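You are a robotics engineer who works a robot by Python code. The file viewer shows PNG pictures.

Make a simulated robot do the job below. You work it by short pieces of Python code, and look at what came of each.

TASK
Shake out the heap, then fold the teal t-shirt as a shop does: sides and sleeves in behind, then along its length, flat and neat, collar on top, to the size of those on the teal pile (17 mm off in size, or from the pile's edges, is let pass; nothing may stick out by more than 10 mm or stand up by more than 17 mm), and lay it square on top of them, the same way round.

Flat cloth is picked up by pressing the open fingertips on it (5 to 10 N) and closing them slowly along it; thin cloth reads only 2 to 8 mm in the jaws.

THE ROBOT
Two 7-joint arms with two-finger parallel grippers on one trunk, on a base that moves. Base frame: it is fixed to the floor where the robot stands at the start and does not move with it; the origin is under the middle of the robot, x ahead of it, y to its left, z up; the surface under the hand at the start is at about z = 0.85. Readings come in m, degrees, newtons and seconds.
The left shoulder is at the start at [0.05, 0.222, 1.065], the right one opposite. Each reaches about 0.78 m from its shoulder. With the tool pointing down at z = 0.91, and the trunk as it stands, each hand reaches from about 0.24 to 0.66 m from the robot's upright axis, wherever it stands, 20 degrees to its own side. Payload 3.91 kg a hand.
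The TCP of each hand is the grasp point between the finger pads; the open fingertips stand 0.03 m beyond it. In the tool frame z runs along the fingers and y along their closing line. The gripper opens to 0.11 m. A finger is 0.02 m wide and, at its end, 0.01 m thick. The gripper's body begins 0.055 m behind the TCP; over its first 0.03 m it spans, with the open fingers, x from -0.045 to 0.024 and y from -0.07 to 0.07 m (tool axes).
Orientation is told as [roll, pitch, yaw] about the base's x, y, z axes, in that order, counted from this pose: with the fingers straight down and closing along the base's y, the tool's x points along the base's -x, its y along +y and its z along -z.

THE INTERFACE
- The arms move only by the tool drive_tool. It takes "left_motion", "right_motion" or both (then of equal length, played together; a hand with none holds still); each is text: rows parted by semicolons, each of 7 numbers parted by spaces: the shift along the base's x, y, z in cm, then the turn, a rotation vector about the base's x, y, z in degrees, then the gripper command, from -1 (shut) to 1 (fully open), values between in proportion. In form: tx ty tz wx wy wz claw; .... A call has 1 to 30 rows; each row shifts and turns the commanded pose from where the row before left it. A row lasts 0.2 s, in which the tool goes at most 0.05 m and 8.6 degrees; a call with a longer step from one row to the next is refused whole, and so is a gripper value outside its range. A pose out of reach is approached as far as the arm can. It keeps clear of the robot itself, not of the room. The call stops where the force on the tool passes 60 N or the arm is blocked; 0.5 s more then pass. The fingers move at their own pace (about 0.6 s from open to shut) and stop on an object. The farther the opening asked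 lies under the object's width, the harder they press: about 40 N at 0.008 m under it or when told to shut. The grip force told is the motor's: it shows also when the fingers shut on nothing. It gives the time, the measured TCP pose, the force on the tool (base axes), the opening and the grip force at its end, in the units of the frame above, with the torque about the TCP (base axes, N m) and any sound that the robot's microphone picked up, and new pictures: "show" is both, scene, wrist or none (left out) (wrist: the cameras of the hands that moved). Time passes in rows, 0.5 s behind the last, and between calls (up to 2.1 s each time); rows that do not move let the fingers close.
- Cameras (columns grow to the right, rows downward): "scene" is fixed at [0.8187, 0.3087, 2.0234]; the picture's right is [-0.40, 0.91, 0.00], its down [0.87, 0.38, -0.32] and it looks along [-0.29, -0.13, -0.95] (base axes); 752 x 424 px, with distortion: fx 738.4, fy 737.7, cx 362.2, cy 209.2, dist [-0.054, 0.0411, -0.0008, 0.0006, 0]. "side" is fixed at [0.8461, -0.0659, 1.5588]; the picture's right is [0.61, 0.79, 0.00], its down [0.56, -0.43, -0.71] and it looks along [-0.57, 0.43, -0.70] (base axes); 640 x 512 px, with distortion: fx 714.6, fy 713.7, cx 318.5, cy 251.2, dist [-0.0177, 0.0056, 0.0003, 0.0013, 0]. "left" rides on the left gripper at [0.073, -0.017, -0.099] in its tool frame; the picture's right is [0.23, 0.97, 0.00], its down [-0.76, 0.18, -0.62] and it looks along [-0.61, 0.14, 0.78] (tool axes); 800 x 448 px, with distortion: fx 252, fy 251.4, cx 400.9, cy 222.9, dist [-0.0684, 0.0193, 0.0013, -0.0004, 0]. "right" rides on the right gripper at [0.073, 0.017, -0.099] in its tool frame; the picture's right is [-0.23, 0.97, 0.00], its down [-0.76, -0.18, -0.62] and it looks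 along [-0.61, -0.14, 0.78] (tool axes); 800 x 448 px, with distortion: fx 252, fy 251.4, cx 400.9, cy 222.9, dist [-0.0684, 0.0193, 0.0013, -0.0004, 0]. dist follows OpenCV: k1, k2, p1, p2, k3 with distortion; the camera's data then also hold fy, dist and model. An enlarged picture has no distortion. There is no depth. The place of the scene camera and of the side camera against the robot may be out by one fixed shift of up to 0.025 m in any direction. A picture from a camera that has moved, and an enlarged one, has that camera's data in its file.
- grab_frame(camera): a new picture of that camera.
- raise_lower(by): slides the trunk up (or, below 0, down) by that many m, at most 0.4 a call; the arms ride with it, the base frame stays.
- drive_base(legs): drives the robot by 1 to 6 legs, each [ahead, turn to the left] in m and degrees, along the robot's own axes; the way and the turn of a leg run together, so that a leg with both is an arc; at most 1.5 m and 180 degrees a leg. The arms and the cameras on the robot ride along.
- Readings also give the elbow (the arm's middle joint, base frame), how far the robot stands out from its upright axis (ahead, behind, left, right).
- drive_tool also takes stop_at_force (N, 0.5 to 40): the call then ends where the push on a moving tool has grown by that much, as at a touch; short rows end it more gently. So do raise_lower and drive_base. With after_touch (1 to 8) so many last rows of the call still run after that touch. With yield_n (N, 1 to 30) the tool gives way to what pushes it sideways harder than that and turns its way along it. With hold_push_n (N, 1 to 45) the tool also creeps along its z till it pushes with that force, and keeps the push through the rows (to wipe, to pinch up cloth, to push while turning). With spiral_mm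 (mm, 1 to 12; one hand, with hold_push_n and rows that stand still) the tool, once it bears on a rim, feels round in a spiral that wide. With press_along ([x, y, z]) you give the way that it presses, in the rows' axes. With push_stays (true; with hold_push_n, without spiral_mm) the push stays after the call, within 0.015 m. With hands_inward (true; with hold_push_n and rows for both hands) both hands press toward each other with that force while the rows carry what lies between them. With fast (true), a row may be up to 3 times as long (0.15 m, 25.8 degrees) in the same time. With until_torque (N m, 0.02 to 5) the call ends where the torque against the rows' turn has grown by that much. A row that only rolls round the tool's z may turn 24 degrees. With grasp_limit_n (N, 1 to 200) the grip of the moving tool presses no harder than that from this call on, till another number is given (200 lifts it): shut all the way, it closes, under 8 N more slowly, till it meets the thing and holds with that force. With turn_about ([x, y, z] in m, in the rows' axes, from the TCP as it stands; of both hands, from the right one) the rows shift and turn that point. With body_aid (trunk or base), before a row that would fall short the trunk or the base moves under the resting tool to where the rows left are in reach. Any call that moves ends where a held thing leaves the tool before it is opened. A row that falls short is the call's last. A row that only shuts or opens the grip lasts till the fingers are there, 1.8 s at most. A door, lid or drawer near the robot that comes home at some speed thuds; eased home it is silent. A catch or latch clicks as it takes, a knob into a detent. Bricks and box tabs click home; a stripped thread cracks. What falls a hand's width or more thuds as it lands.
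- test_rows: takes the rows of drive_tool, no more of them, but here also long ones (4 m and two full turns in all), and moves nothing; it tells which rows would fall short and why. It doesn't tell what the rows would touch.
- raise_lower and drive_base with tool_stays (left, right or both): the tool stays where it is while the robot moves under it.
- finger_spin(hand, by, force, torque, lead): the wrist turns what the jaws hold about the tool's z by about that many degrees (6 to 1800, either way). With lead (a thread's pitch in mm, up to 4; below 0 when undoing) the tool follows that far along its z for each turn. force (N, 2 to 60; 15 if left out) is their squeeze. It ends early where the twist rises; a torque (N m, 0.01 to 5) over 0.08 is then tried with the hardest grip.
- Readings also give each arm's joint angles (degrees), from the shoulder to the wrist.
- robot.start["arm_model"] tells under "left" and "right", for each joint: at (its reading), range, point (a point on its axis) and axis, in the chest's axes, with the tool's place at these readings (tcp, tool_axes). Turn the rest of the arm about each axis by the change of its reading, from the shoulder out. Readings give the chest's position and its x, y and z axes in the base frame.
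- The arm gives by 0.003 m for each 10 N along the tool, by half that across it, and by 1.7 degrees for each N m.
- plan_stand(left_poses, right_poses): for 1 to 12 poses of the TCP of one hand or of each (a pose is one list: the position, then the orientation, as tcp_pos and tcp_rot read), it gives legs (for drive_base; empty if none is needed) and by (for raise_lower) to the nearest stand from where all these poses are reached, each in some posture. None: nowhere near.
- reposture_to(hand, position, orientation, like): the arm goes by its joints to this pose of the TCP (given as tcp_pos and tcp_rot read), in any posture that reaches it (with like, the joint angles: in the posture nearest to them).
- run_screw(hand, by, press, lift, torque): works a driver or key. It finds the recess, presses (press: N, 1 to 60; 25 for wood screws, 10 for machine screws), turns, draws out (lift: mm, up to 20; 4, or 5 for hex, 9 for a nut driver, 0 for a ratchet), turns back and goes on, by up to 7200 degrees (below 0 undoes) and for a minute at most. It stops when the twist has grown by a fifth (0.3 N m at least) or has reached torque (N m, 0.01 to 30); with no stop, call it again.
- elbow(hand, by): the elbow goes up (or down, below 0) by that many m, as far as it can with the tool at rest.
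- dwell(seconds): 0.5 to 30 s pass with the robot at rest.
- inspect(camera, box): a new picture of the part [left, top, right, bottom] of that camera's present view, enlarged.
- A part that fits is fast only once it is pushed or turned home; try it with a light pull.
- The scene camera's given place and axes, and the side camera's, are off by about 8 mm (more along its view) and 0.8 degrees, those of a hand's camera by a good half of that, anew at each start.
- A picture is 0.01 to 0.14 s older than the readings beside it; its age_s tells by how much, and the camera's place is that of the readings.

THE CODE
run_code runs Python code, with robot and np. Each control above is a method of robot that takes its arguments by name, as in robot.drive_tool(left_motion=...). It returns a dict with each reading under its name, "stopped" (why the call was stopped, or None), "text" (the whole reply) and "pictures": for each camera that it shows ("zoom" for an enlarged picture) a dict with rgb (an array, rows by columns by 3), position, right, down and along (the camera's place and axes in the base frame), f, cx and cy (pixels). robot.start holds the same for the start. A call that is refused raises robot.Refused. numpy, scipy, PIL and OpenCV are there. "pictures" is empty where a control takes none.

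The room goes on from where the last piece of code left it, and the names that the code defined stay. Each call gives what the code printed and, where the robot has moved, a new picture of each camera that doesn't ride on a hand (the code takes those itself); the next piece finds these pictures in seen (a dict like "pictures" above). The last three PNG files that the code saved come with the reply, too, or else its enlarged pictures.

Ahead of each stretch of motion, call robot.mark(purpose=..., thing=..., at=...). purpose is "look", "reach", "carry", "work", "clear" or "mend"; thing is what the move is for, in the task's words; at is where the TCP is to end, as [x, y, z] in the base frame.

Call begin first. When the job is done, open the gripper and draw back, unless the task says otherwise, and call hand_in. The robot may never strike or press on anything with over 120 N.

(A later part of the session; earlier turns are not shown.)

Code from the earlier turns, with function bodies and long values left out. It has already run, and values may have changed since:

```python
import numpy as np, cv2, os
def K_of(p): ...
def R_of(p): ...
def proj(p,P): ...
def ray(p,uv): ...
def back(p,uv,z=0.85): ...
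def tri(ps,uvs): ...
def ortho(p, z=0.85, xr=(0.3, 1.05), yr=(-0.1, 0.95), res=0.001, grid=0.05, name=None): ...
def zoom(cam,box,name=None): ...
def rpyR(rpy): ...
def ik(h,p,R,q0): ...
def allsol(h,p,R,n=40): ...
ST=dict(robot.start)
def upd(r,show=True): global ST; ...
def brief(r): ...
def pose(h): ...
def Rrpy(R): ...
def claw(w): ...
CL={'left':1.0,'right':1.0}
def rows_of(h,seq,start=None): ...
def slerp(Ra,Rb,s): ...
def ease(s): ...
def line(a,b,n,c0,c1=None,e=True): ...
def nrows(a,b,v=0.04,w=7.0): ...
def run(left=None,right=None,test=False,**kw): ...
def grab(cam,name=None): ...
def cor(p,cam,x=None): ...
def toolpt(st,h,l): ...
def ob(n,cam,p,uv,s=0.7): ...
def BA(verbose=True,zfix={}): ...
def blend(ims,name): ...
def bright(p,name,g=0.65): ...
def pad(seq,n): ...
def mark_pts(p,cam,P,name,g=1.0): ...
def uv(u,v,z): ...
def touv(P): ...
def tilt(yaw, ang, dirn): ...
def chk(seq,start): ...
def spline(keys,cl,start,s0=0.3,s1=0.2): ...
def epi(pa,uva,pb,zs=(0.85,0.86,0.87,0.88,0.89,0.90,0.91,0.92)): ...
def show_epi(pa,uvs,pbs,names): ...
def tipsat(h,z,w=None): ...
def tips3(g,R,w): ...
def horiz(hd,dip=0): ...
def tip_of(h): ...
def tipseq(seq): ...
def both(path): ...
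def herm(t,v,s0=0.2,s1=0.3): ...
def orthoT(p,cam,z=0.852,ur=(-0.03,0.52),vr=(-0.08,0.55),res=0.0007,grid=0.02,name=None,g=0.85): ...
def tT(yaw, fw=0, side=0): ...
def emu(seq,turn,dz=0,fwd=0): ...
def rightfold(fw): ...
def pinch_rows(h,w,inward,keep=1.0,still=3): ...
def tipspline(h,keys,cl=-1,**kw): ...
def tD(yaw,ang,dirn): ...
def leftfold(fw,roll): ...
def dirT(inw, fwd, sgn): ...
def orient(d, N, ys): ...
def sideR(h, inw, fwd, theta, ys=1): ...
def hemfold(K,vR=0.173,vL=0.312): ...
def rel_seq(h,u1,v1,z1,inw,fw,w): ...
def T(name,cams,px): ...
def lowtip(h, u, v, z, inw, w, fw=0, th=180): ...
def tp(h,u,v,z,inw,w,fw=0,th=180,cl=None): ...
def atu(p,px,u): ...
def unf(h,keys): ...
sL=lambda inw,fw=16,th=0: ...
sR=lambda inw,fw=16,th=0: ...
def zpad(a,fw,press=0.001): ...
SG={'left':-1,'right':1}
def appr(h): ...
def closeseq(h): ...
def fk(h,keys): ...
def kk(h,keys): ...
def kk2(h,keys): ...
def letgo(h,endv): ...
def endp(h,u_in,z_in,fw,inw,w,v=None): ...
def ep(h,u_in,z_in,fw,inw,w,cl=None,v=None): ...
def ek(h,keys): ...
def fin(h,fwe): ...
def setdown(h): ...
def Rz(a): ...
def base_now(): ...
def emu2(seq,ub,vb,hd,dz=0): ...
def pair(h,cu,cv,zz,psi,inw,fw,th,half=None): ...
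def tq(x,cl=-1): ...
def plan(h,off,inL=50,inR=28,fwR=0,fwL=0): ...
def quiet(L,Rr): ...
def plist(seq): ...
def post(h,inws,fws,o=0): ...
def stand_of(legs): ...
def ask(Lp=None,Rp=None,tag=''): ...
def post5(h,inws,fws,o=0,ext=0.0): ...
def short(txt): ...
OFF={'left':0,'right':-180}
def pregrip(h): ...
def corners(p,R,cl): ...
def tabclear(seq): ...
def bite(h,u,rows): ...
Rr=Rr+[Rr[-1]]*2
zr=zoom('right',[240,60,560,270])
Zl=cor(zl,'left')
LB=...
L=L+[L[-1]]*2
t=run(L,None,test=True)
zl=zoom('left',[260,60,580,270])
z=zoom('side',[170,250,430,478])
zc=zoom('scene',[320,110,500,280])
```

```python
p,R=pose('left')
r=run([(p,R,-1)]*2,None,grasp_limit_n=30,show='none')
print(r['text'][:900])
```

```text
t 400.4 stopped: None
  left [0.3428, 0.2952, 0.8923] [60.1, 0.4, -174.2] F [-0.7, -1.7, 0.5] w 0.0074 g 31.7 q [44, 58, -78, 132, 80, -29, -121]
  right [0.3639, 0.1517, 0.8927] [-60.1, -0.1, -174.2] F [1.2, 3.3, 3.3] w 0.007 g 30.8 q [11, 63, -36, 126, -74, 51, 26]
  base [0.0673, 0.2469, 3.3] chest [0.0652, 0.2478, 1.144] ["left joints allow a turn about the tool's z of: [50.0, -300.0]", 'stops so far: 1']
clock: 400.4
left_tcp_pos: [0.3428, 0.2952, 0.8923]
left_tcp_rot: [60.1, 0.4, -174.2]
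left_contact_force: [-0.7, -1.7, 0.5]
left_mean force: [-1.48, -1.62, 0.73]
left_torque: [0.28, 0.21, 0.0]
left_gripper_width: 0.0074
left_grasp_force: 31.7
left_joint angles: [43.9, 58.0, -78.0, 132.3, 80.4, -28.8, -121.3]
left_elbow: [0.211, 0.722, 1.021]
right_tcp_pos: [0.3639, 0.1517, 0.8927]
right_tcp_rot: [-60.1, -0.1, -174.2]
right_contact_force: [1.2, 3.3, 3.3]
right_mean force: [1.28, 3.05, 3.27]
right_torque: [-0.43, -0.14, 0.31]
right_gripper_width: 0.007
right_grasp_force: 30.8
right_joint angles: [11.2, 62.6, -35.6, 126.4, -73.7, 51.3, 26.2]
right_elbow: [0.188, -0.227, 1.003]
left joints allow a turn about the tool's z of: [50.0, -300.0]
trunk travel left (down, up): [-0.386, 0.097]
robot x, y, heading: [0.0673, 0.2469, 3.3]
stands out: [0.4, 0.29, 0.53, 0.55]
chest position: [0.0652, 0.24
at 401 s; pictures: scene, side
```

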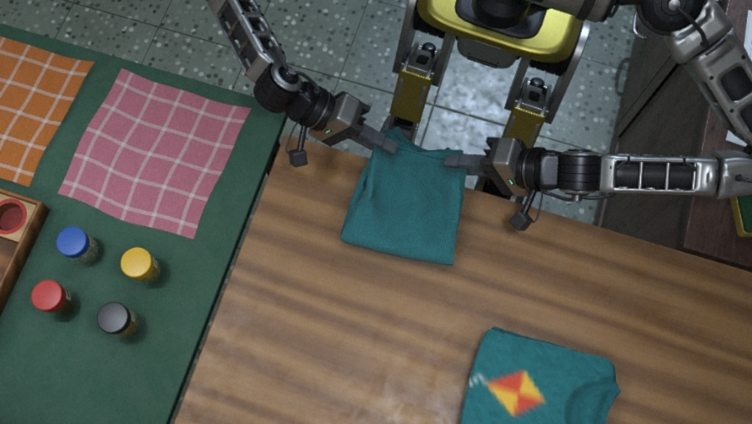

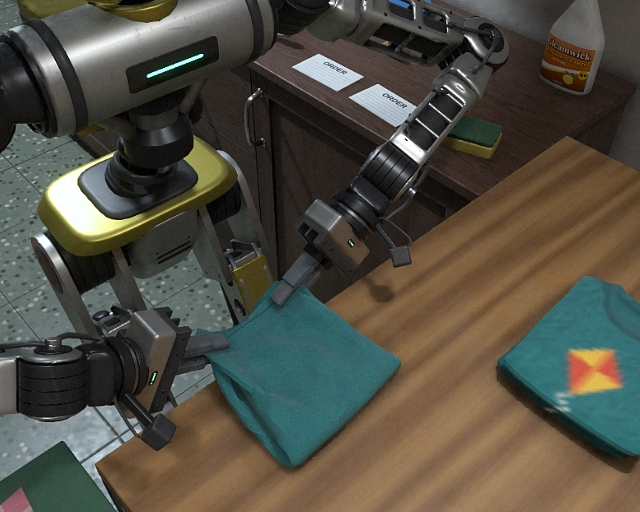

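```python
HALF=0.0462
def pk(h,keys): return [(n,*pair(h,cu,cv,zz,psi,(iL if h=='left' else iR),(0 if h=='left' else fR),th+OFF[h])) for n,cu,cv,zz,psi,iL,iR,fR,th in keys]
K=[(3,-0.008,0.235,0.922,3.7,60,60,0,162),(7,0.026,0.237,0.977,3.7,60,58,0,137),(11,0.082,0.240,1.022,3.7,59,55,0,112),(14,0.130,0.243,1.055,5,58,52,0,96),(17,0.152,0.256,1.080,17,57,47,0,90),(22,0.165,0.305,1.086,43,55,39,0,90)]
L=tipspline('left',pk('left',K),-1); Rr=tipspline('right',pk('right',K),-1)
t=run(L,Rr,test=True); print(chk(L,pose('left')),chk(Rr,pose('right')))
print(np.round([np.linalg.norm((a[0]+a[1][:,2]*0.03)-(b[0]+b[1][:,2]*0.03)) for a,b in zip(L,Rr)],4))
if 'every row' in t['text'] and max(chk(L,pose('left'))[2],chk(Rr,pose('right'))[2])<8.55:
    robot.mark(purpose='carry',thing='folded teal t-shirt to the teal pile',at=[float(x) for x in uv(0.25,0.577,0.92)])
    r=run(L,Rr)
    pl=grab('left'); pr=grab('right'); bright(pl,'l.png',0.7); bright(pr,'r.png',0.7)
    z=zoom('side',[250,150,600,430]); bright(z,'zs.png',0.75)
```

```text
every row is in reach
(22, np.float64(0.0211), np.float64(6.85)) (22, np.float64(0.0212), np.float64(6.29))
[0.093 0.093 0.092 0.092 0.092 0.092 0.092 0.092 0.092 0.092 0.092 0.092 0.092 0.092 0.093 0.092 0.092 0.092 0.091 0.091 0.092 0.092]
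t 405.4 stopped: None
  left [0.4765, 0.3587, 1.1048] [-0.6, -55.8, -40.7] F [3.5, -2.2, -2.0] w 0.0072 g 31.2 q [81, 57, -64, 134, 68, -60, 37]
  right [0.5757, 0.2715, 1.1105] [-0.1, -39.4, 138.7] F [-3.1, 4.2, -0.5] w 0.0068 g 29.8 q [94, 1, -61, 33, -71, 114, 90]
  base [0.0673, 0.2469, 3.3] chest [0.0654, 0.2478, 1.1434] ["left joints allow a turn about the tool's z of: [210.0, -170.0]", "right joints allow a turn about the tool's z of: [80.0, -260.0]", 'stops so far: 1']
at 406 s; pictures: scene, side, l.png, r.png, zs.png
```

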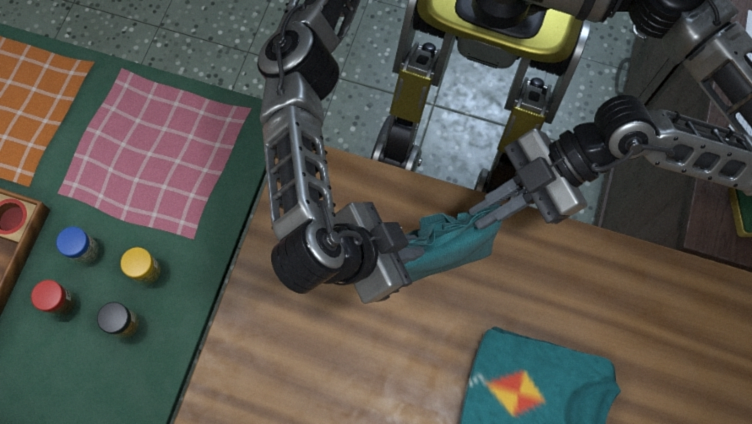

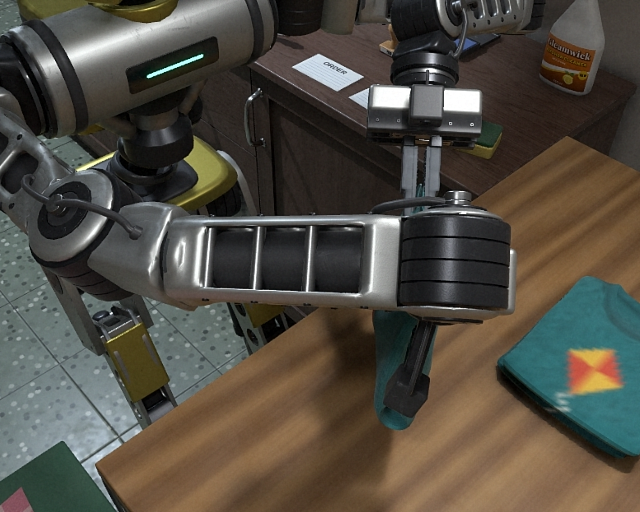

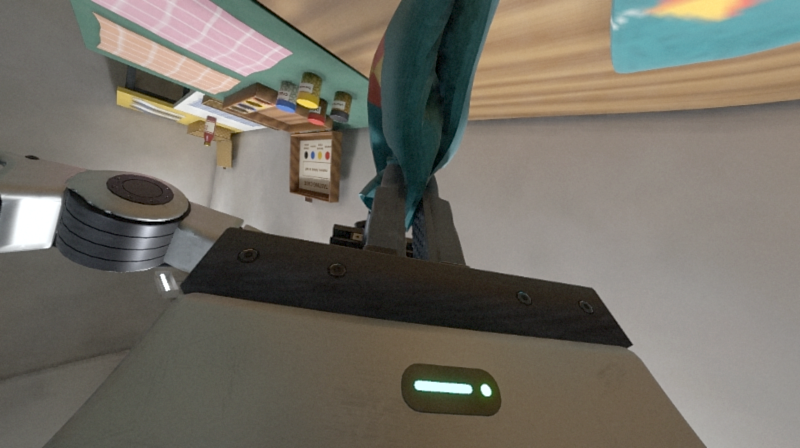

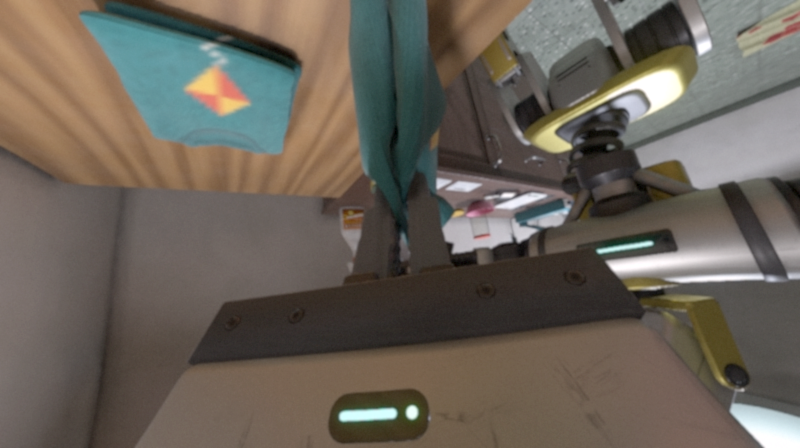

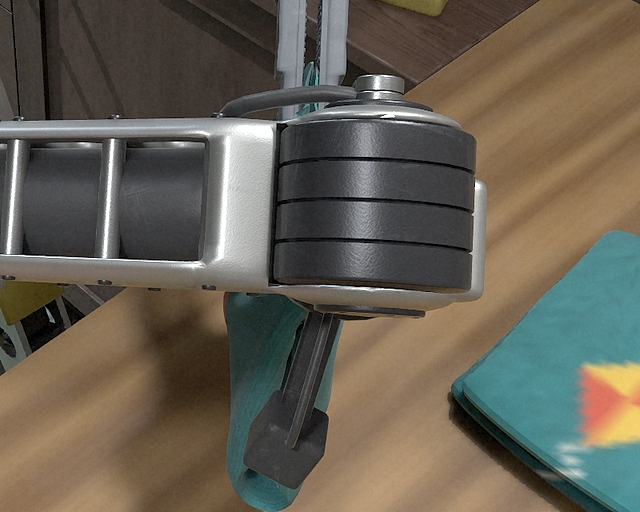

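```python
cur={h:[(*pose(h),-1)] for h in SG}
def laykeys(h):
    KK=[(0,0.240,0.350,1.090,68,54,35,0,90),(0,0.307,0.392,1.085,90.3,52,31,0,90),(0,0.307,0.40,1.045,90.3,52,31,0,90),(0,0.306,0.47,1.03,90.3,52,27,0,62),(0,0.305,0.54,0.98,90.3,52,22,2,32),(0,0.304,0.58,0.90,90.3,50,20,3,0)]
    return [tq(k[1:]) for k in pk(h,KK)]
for dist,turn in [(0.084,53),(0.09,56),(0.075,53)]:
    seq={h:[] for h in SG}
    for f in (0.1,0.3,0.55,0.8,1.0):
        (ub,vb),hd=stand_of([[dist*f,turn*f]])
        for h in SG: seq[h]+=emu2(cur[h],ub,vb,hd)
    for h in SG: seq[h]+=emu2(laykeys(h),ub,vb,hd)
    print(dist,turn,ub,vb,hd,short(quiet(seq['left'],seq['right'])))
```

```text
0.084 53 -0.226 0.321 50.3 ['OK']
0.09 56 -0.222 0.325 53.3 ['left hand: row 7, 8 (row 7: joint 2 at its end; short by 0.011 m and 4.0 degrees; another postu']
0.075 53 -0.234 0.317 50.3 ['OK']
at 406 s; pictures: scene, side
```

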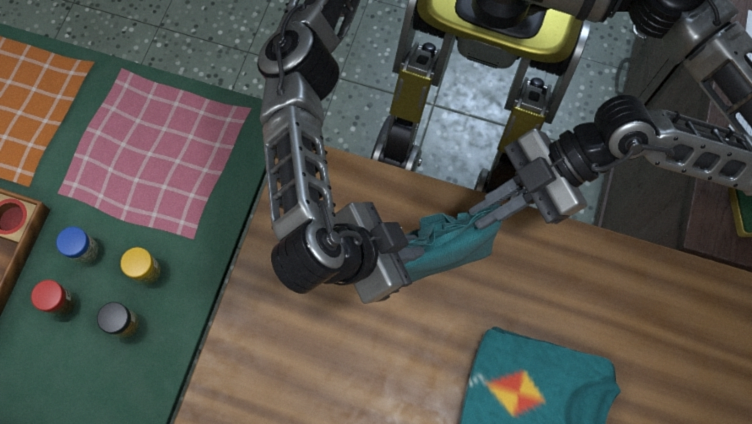

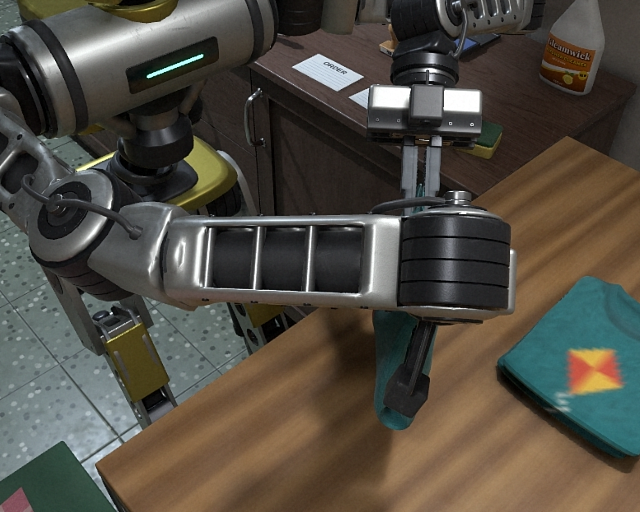

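```python
r=upd(robot.drive_base(legs=[[0.082,52]],tool_stays='both'))
for h in SG: print(h,np.round(touv(tip_of(h)),4))
print(touv(np.array(ST['chest position'])),ST['robot x, y, heading'][2]-6)
seq={h:laykeys(h) for h in SG}; print(short(quiet(seq['left'],seq['right'])))
```

```text
t 414.5 stopped: None
  left [0.4761, 0.3581, 1.1044] [-0.9, -55.4, -39.9] F [3.5, -4.8, 0.5] w 0.0072 g 30.8 q [86, -4, -74, 106, 77, -53, 17]
  right [0.5761, 0.2705, 1.1096] [0.1, -39.5, 138.5] F [-4.6, 6.7, 1.7] w 0.0068 g 30.1 q [67, 118, -53, 117, -34, 90, 104]
  base [0.1379, 0.2883, 55.4] chest [0.1349, 0.2864, 1.1436] ['stops so far: 1']
left [0.135 0.338 1.087]
right [0.195 0.272 1.087]
[-0.229  0.32   1.144] 49.4
['OK']
at 415 s; pictures: scene, side
```

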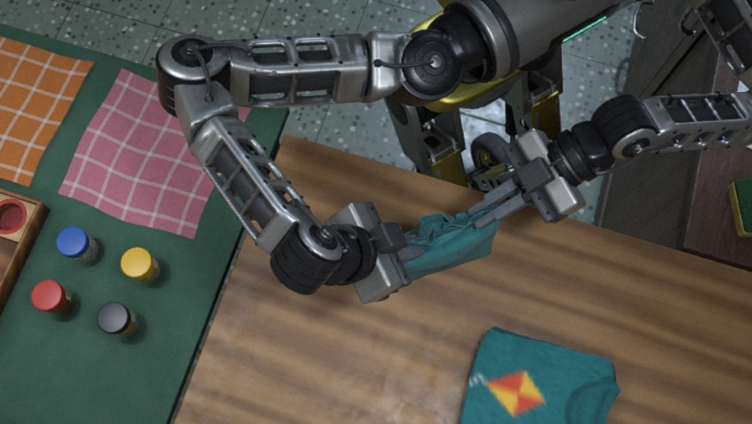

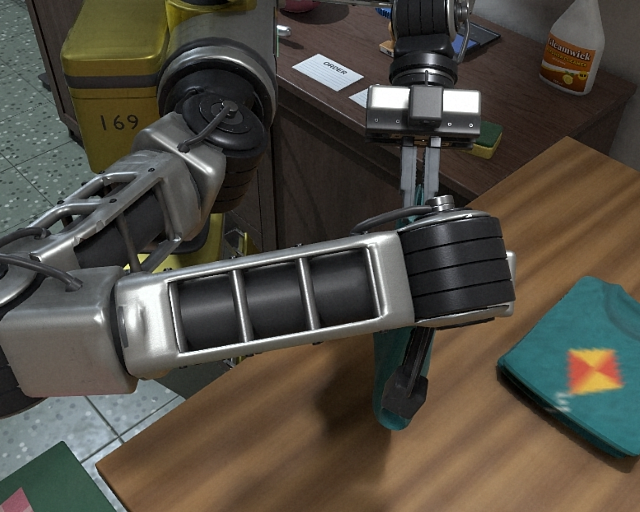

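```python
HALF=0.0437
K=[(6,0.238,0.348,1.090,66,54,35,0,90),(13,0.307,0.392,1.086,90.3,52,31,0,90)]
L=tipspline('left',pk('left',K),-1); Rr=tipspline('right',pk('right',K),-1)
t=run(L,Rr,test=True); print(chk(L,pose('left')),chk(Rr,pose('right')))
print(np.round([np.linalg.norm((a[0]+a[1][:,2]*0.03)-(b[0]+b[1][:,2]*0.03)) for a,b in zip(L,Rr)],4))
if 'every row' in t['text'] and max(chk(L,pose('left'))[2],chk(Rr,pose('right'))[2])<8.55:
    r=run(L,Rr)
    for h in SG: print(h,np.round(touv(tip_of(h)),4))
    pl=grab('left'); pr=grab('right'); bright(pl,'l.png',0.7); bright(pr,'r.png',0.7)
    z=zoom('side',[400,200,640,512]); bright(z,'zs.png',0.75)
```

```text
every row is in reach
(13, np.float64(0.0128), np.float64(3.78)) (13, np.float64(0.0217), np.float64(3.98))
[0.089 0.088 0.087 0.087 0.087 0.087 0.087 0.086 0.086 0.086 0.087 0.087 0.087]
t 421.7 stopped: None
  left [0.5946, 0.4074, 1.1048] [-0.3, -52.3, 6.6] F [1.6, 1.6, -0.9] w 0.0072 g 32.1 q [98, -24, -81, 80, 52, -68, 61]
  right [0.7192, 0.4197, 1.1123] [0.1, -31.4, -174.0] F [-5.1, -0.7, 3.4] w 0.0068 g 29.9 q [124, 52, -127, 54, -44, 115, 53]
  base [0.1379, 0.2883, 55.4] chest [0.1349, 0.2862, 1.1438] ["left joints allow a turn about the tool's z of: [110.0, -110.0]", "right joints allow a turn about the tool's z of: [120.0, -220.0]", 'stops so far: 1']
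left [0.265 0.393 1.087]
right [0.35  0.392 1.087]
at 423 s; pictures: scene, side, l.png, r.png, zs.png
```

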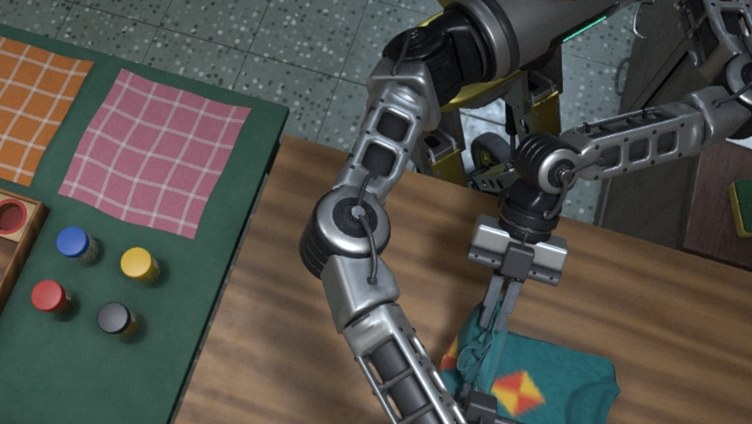

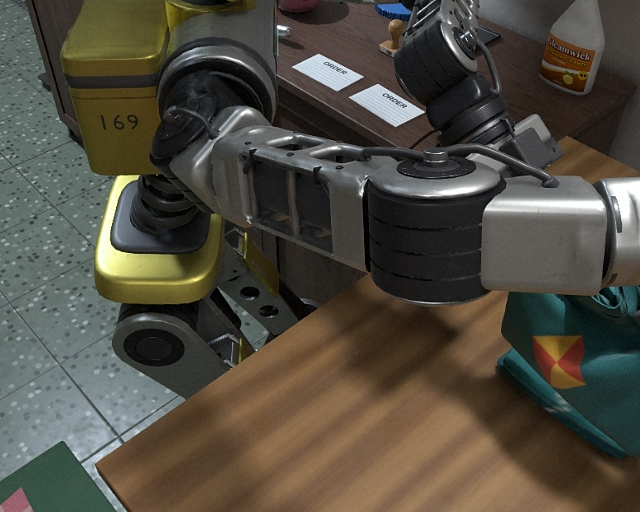

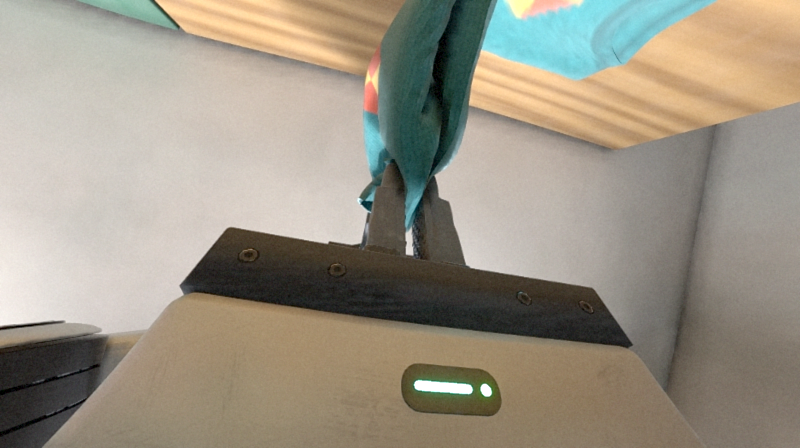

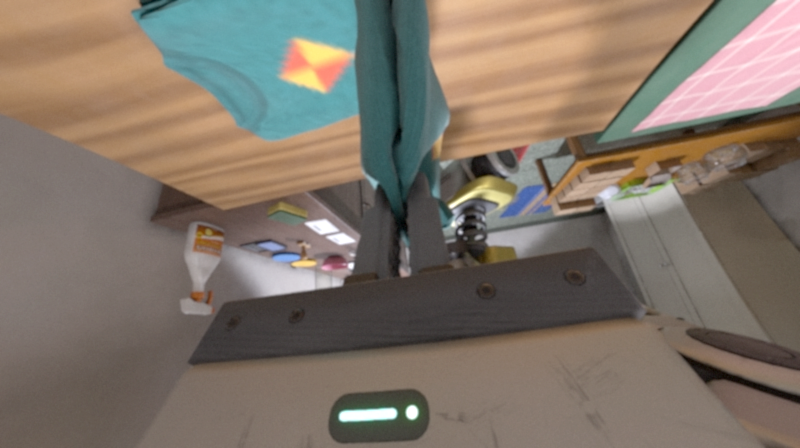

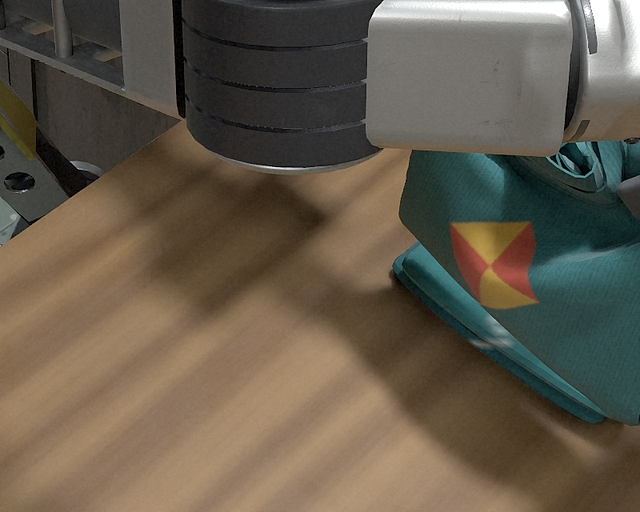

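```python
def atv(p,px,v):
    a=touv(back(p,px,0.80)).ravel(); b=touv(back(p,px,0.90)).ravel(); s=(v-a[1])/(b[1]-a[1]); return np.round(a+s*(b-a),4)
Zs=cor(z,'side')
for nm,px in [('near corner',(400,215)),('far corner',(632,424)),('mid',(500,330))]: print(nm,[atv(Zs,px,v).tolist() for v in (0.378,0.385,0.392)])
for nm,px,zz in [('pile near top',(405,255),0.882),('pile near low',(394,272),0.858),('pile far low',(600,422),0.856)]: print(nm,touv(back(Zs,px,zz)))
zc=zoom('scene',[420,280,640,424]); bright(zc,'zc.png',0.65)
zl=zoom('left',[300,0,560,240]); bright(zl,'zl.png',0.6)
```

```text
near corner [[0.2314, 0.378, 0.9727], [0.2282, 0.385, 0.9639], [0.2249, 0.392, 0.9551]]
far corner [[0.4063, 0.378, 0.9387], [0.4057, 0.385, 0.9294], [0.4051, 0.392, 0.9201]]
mid [[0.3168, 0.378, 0.9366], [0.3148, 0.385, 0.9272], [0.3128, 0.392, 0.9179]]
pile near top [[0.223 0.423 0.882]]
pile near low [[0.219 0.422 0.858]]
pile far low [[0.386 0.426 0.856]]
at 423 s; pictures: zc.png, zl.png
```

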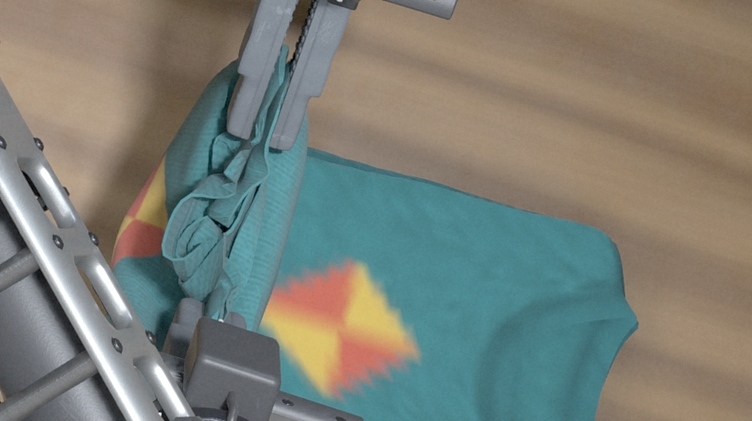

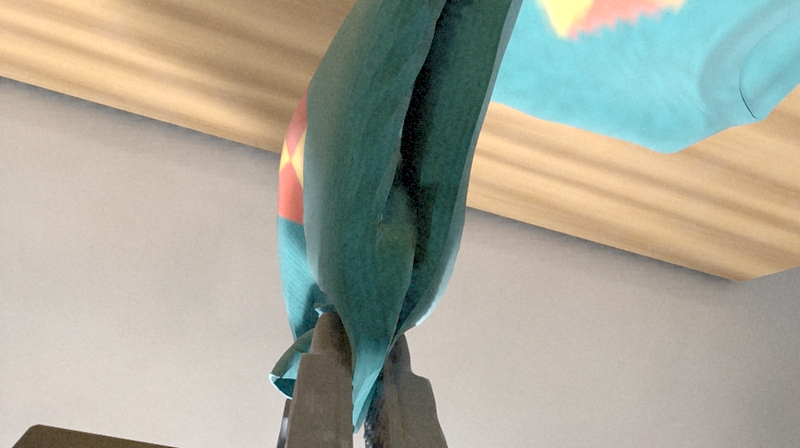

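```python
for h in ('left','right'):
    print(h, touv(tip_of(h)))
ps=grab('side'); bright(ps,'side.png',1.0)
pc=grab('scene'); bright(pc,'scene.png',1.0)
```

```text
left [0.265 0.392 1.086]
right [0.351 0.392 1.087]
at 423 s; pictures: side.png, scene.png
```

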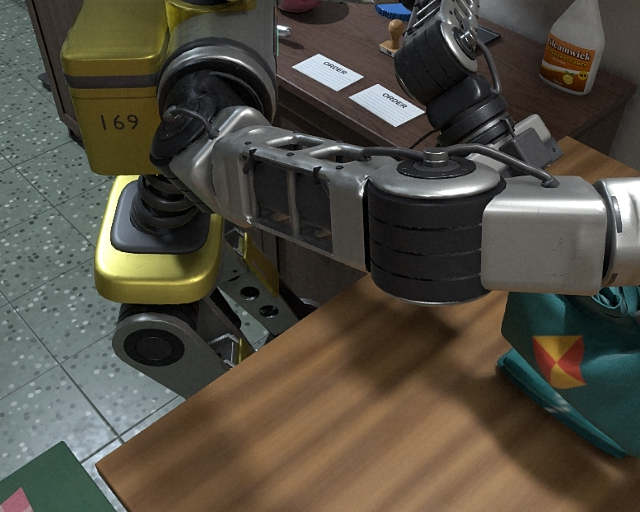

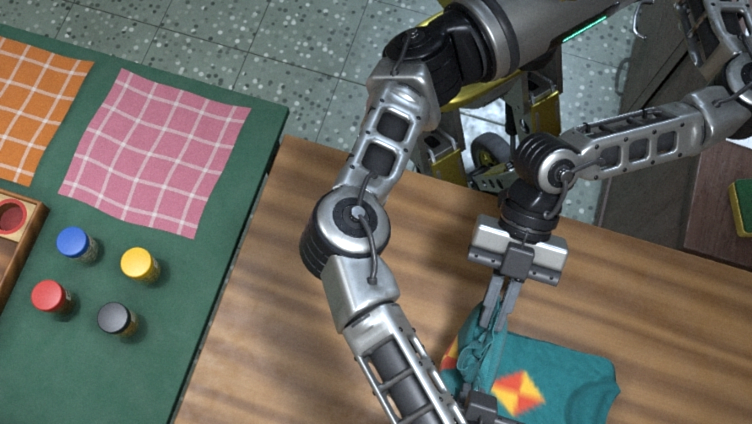

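```python
pl=grab('left'); pr=grab('right'); bright(pl,'L.png',0.8); bright(pr,'R.png',0.8)
z=zoom('side',[470,270,640,480]); bright(z,'z.png',0.8)
def mk(K):
    L=tipspline('left',pk('left',K),CL['left']); R=tipspline('right',pk('right',K),CL['right'])
    return L,R
for iR in ([31,27,22,20],[28,22,16,15],[26,18,12,10]):
    K=[(4,0.305,0.398,1.045,90.3,52,iR[0],0,90),(10,0.305,0.47,1.03,90.3,52,iR[1],0,62),(16,0.304,0.54,0.98,90.3,52,iR[2],2,32),(23,0.303,0.578,0.905,90.3,50,iR[3],3,0)]
    L,R=mk(K)
    print(iR,chk(L,pose('left')),chk(R,pose('right')),short(quiet(L,R)))
print(CL)
```

```text
[31, 27, 22, 20] (23, np.float64(0.0156), np.float64(5.0)) (23, np.float64(0.0153), np.float64(5.06)) ['OK']
[28, 22, 16, 15] (23, np.float64(0.0156), np.float64(5.0)) (23, np.float64(0.0153), np.float64(5.09)) ['OK']
[26, 18, 12, 10] (23, np.float64(0.0156), np.float64(5.0)) (23, np.float64(0.0153), np.float64(5.09)) ['OK']
{'left': -1, 'right': -1}
at 423 s; pictures: scene, side, L.png, R.png, z.png
```

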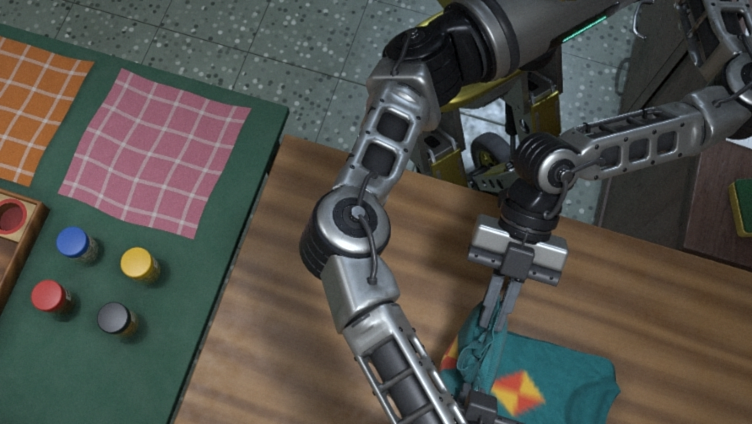

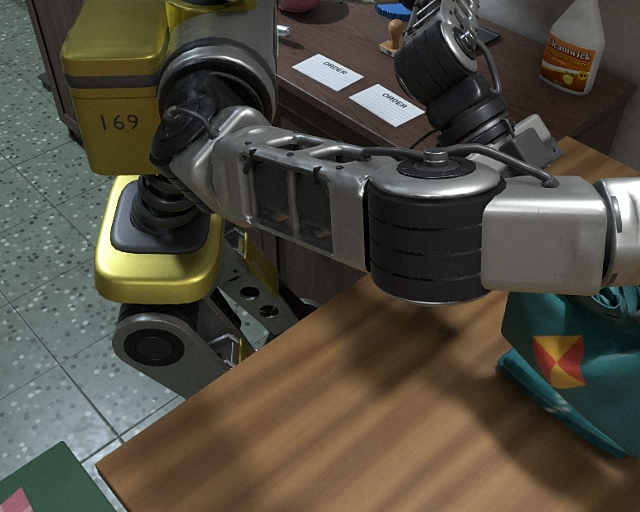

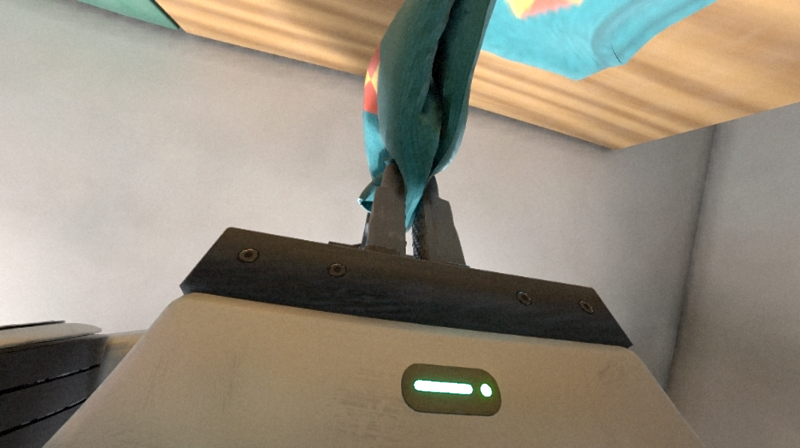

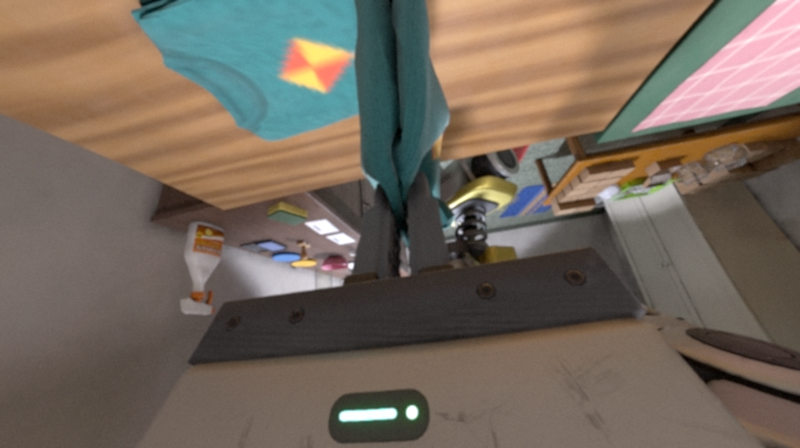

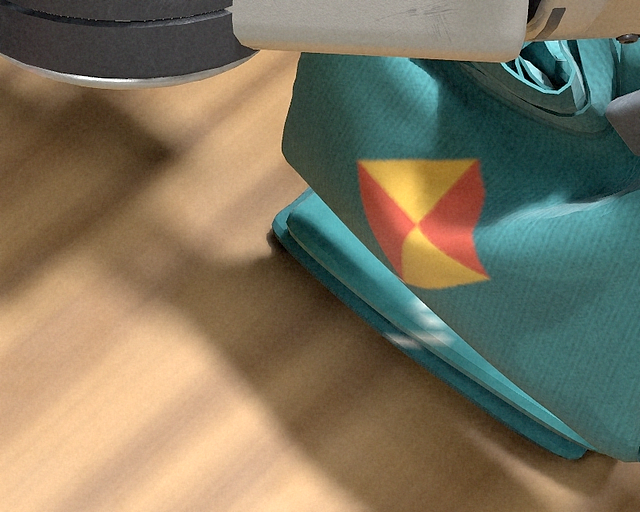

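```python
robot.mark(purpose='carry',thing='teal t-shirt onto the teal pile',at=[float(x) for x in uv(0.303,0.577,0.92)])
K=[(4,0.3045,0.401,1.050,90.3,52,30,0,88)]
L,R=mk(K)
r=run(L,R,show='both')
print(r['stopped'],[touv(tip_of(h)) for h in ('left','right')])
bright(r['pictures']['left'],'L.png',0.8); bright(r['pictures']['right'],'R.png',0.8)
z=zoom('side',[470,270,640,480]); bright(z,'z.png',0.8)
```

```text
t 423.9 stopped: None
  left [0.5901, 0.416, 1.0688] [-2.8, -52.0, 9.6] F [3.8, 1.5, 0.6] w 0.0072 g 31.1 q [93, -21, -84, 83, 48, -66, 65]
  right [0.7148, 0.4297, 1.0755] [1.3, -29.9, -175.6] F [-4.1, 0.3, 3.5] w 0.0068 g 29.6 q [121, 53, -127, 59, -45, 109, 55]
  base [0.1379, 0.2883, 55.4] chest [0.1349, 0.2864, 1.1438] ["left joints allow a turn about the tool's z of: [110.0, -110.0]", "right joints allow a turn about the tool's z of: [120.0, -230.0]", 'stops so far: 1']
None [array([0.261, 0.401, 1.05 ]), array([0.348, 0.402, 1.049])]
at 424 s; pictures: scene, side, L.png, R.png, z.png
```

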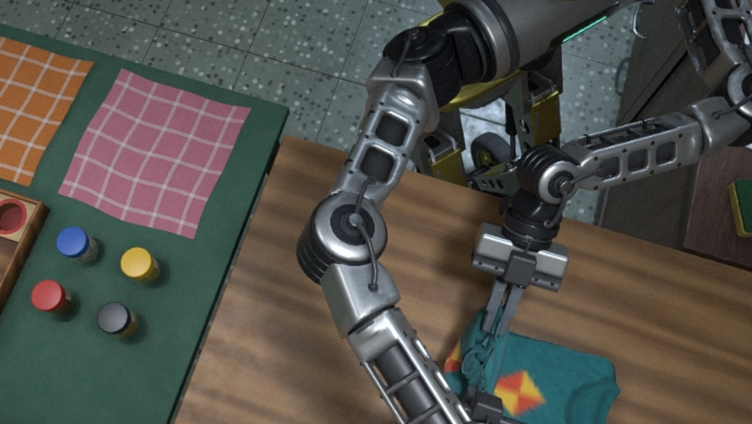

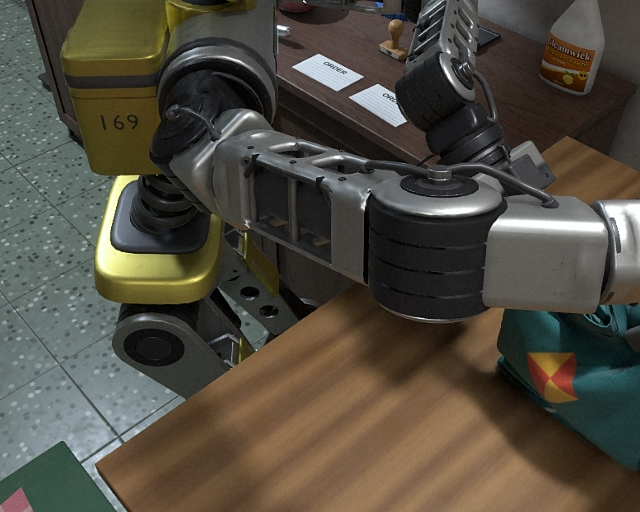

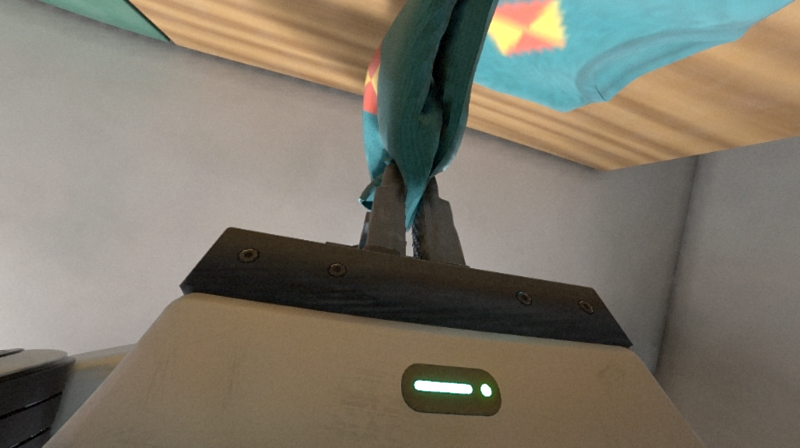

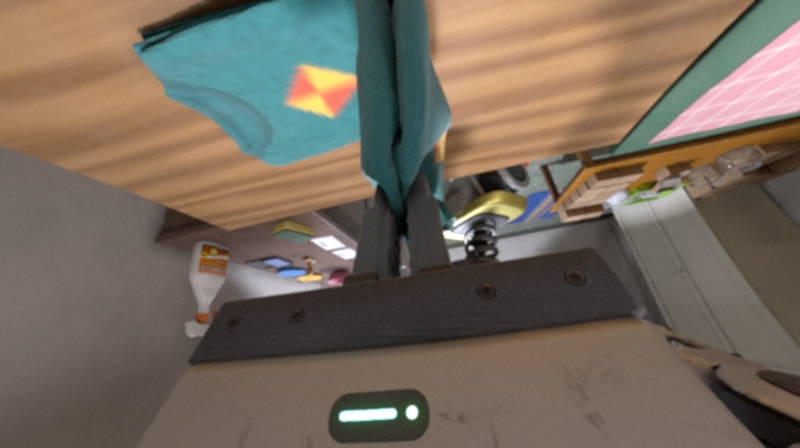

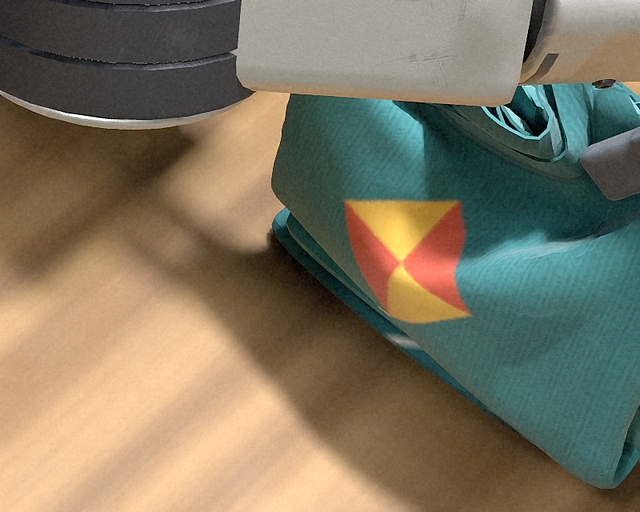

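```python
zc=cor(z,'side')
for nm,px in (('near',(273,188)),('mid',(420,357)),('mid2',(500,420)),('far',(607,487)),('far2',(590,485))):
    print(nm,[np.round(touv(back(zc,px,zz)),3).tolist() for zz in (0.87,0.885,0.90,0.92,0.94)])
z2=zoom('scene',[420,280,640,424]); bright(z2,'z2.png',0.8)
```

```text
near [[[0.205, 0.436, 0.87]], [[0.21, 0.424, 0.885]], [[0.216, 0.413, 0.9]], [[0.223, 0.398, 0.92]], [[0.23, 0.382, 0.94]]]
mid [[[0.31, 0.407, 0.87]], [[0.313, 0.396, 0.885]], [[0.316, 0.385, 0.9]], [[0.32, 0.371, 0.92]], [[0.324, 0.356, 0.94]]]
mid2 [[[0.353, 0.405, 0.87]], [[0.355, 0.395, 0.885]], [[0.357, 0.384, 0.9]], [[0.36, 0.37, 0.92]], [[0.363, 0.355, 0.94]]]
far [[[0.402, 0.411, 0.87]], [[0.403, 0.4, 0.885]], [[0.404, 0.389, 0.9]], [[0.406, 0.375, 0.92]], [[0.407, 0.36, 0.94]]]
far2 [[[0.397, 0.406, 0.87]], [[0.398, 0.396, 0.885]], [[0.399, 0.385, 0.9]], [[0.4, 0.37, 0.92]], [[0.402, 0.356, 0.94]]]
at 424 s; pictures: z2.png
```

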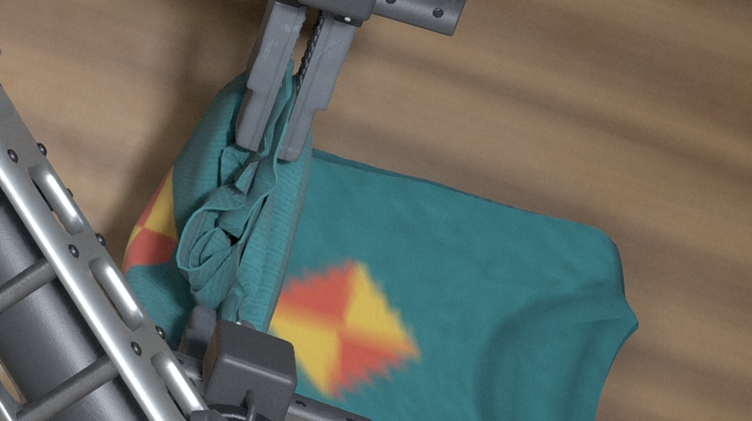

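```python
K=[(6,0.304,0.47,1.025,90.3,52,27,0,62),(12,0.3035,0.535,0.972,90.3,52,22,2,32),(16,0.303,0.563,0.932,90.3,51,20,3,12)]
L,R=mk(K)
print(chk(L,pose('left')),chk(R,pose('right')),short(quiet(L,R)))
r=run(L,R,show='both')
print(r['stopped'],[touv(tip_of(h)) for h in ('left','right')])
bright(r['pictures']['left'],'L.png',0.8); bright(r['pictures']['right'],'R.png',0.8)
z=zoom('side',[470,270,640,480]); bright(z,'z.png',0.8)
```

```text
(16, np.float64(0.0152), np.float64(5.01)) (16, np.float64(0.0151), np.float64(5.06)) ['OK']
t 427.7 stopped: None
  left [0.5722, 0.576, 0.9513] [-50.3, -9.4, 88.4] F [6.5, 2.8, -0.2] w 0.0072 g 31.3 q [64, -2, -74, 84, 35, -58, 112]
  right [0.6905, 0.5882, 0.9605] [19.2, -6.5, 107.1] F [-7.2, -2.3, 4.8] w 0.0069 g 30.4 q [101, 30, -123, 41, -45, 89, 132]
  base [0.1379, 0.2883, 55.4] chest [0.1349, 0.2863, 1.1437] ["left joints allow a turn about the tool's z of: [240.0, -90.0]", "right joints allow a turn about the tool's z of: [40.0, -310.0]", 'stops so far: 1']
None [array([0.26 , 0.562, 0.932]), array([0.345, 0.563, 0.932])]
at 428 s; pictures: scene, side, L.png, R.png, z.png
```

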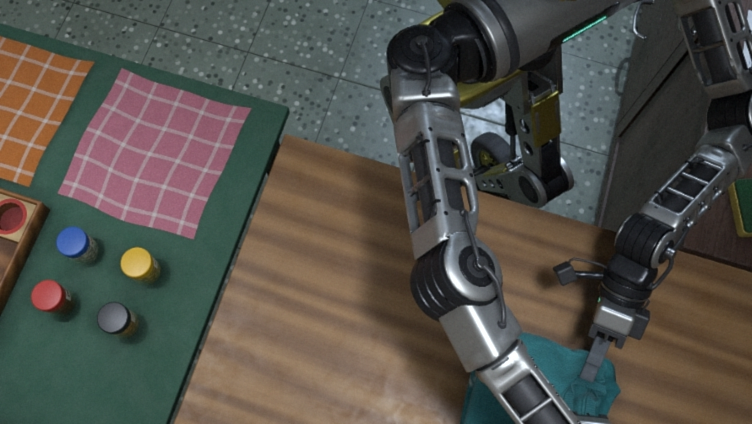

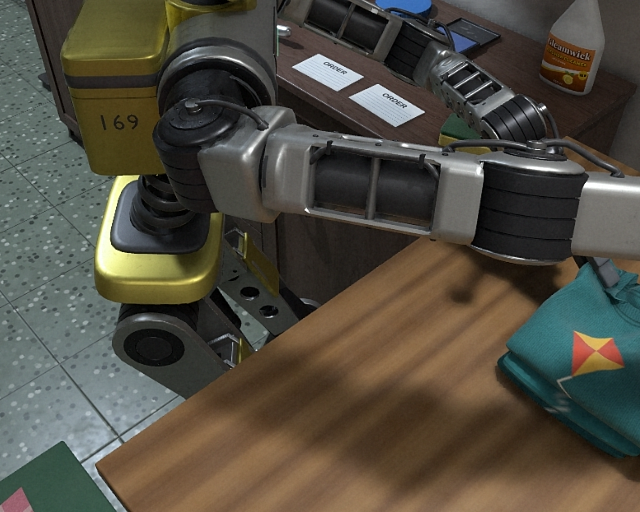

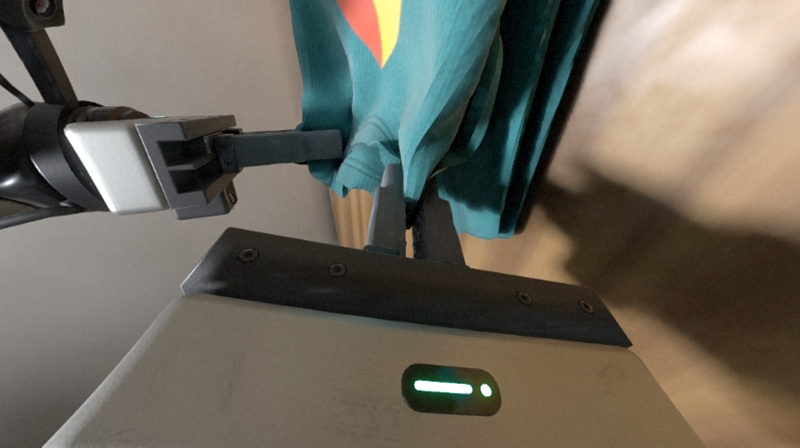

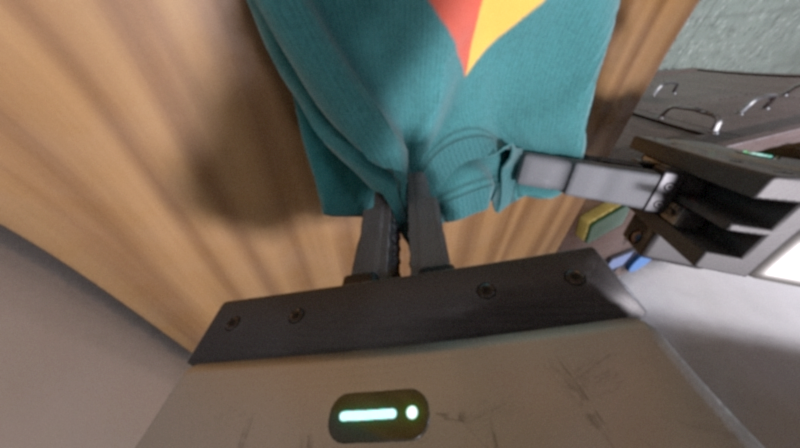

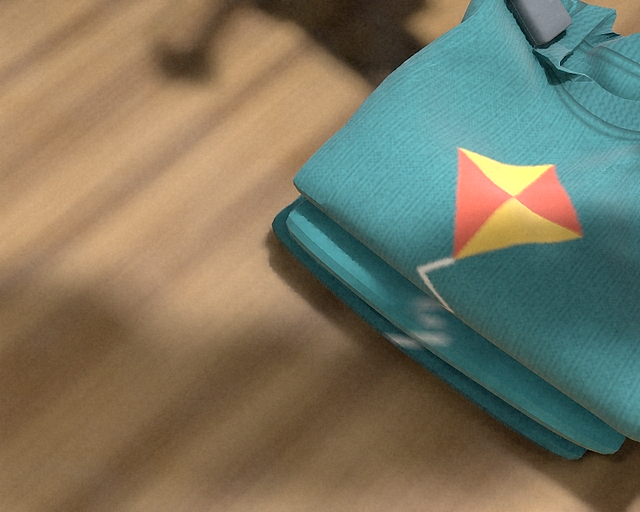

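```python
zc=cor(z,'side')
for nm,px in (('near',(294,183)),('mid',(450,315)),('mid2',(540,378)),('far',(635,440))):
    print(nm,[np.round(touv(back(zc,px,zz)),3).tolist() for zz in (0.89,0.897,0.905,0.91)])
for nm,px,zz in (('p2 near',(287,222),0.876),('p2 mid',(430,348),0.874),('p2 far',(615,452),0.876),('p1 near',(272,228),0.858),('p1 mid',(420,362),0.856),('p1 far',(578,457),0.858)):
    print(nm,np.round(touv(back(zc,px,zz)),3).tolist())
z2=zoom('scene',[440,300,660,424]); bright(z2,'z2.png',0.8)
z3=zoom('side',[490,240,640,470]); bright(z3,'z3.png',0.8)
```

```text
near [[[0.217, 0.43, 0.89]], [[0.22, 0.425, 0.897]], [[0.222, 0.419, 0.905]], [[0.224, 0.415, 0.91]]]
mid [[[0.311, 0.421, 0.89]], [[0.312, 0.416, 0.897]], [[0.314, 0.41, 0.905]], [[0.315, 0.406, 0.91]]]
mid2 [[[0.356, 0.422, 0.89]], [[0.357, 0.417, 0.897]], [[0.358, 0.411, 0.905]], [[0.359, 0.407, 0.91]]]
far [[[0.4, 0.425, 0.89]], [[0.401, 0.42, 0.897]], [[0.401, 0.414, 0.905]], [[0.402, 0.41, 0.91]]]
p2 near [[0.225, 0.419, 0.876]]
p2 mid [[0.312, 0.411, 0.874]]
p2 far [[0.396, 0.424, 0.876]]
p1 near [[0.216, 0.424, 0.858]]
p1 mid [[0.309, 0.414, 0.856]]
p1 far [[0.385, 0.423, 0.858]]
at 428 s; pictures: z2.png, z3.png
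```

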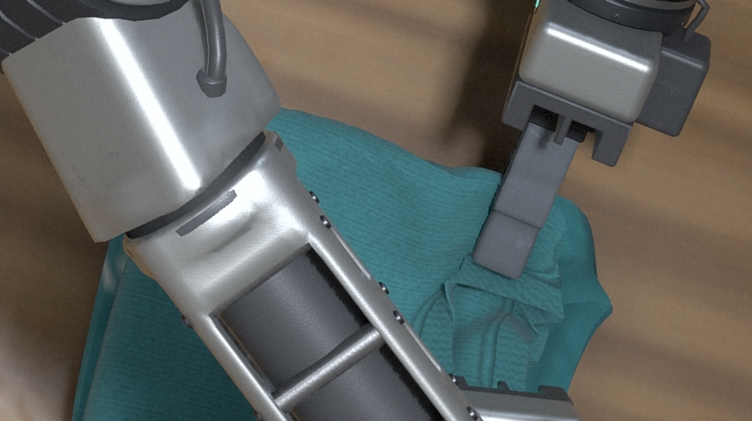

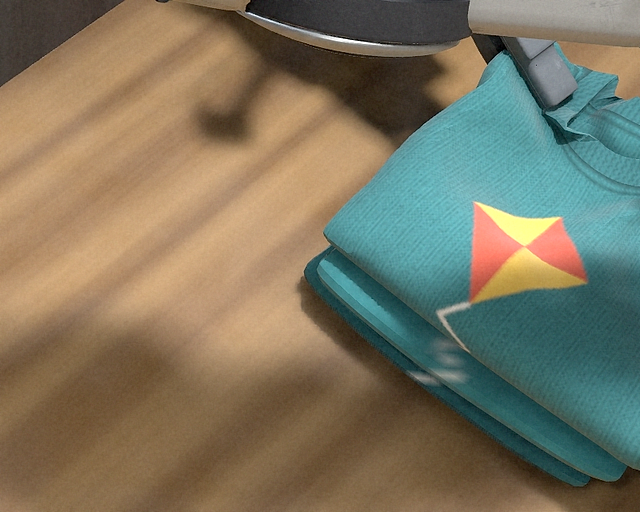

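```python
for iL,iR,fR in ((50,20,3),(55,25,3),(60,30,3),(60,35,3),(65,40,3),(60,30,10),(60,35,15),(60,40,20),(60,30,-10)):
    K=[(5,0.303,0.574,0.905,90.3,iL,iR,fR,0)]
    L,R=mk(K)
    print(iL,iR,fR,short(quiet(L,R)))
```

```text
50 20 3 ['OK']
55 25 3 ['OK']
60 30 3 ['right hand: row 4, 5 (row 4: joint 4 at its end; short by 0.005 m and 2.0 degrees']
60 35 3 ['right hand: row 3, 4, 5 (row 3: the arm is stretched; short by 0.006 m and 2.0 degrees']
65 40 3 ['right hand: row 3, 4, 5 (row 3: the arm is stretched; short by 0.009 m and 4.0 degrees']
60 30 10 ['OK']
60 35 15 ['OK']
60 40 20 ['OK']
60 30 -10 ['right hand: row 3, 4, 5 (row 3: the arm is stretched; short by 0.01 m and 4.0 degrees']
at 428 s; pictures: scene, side
```

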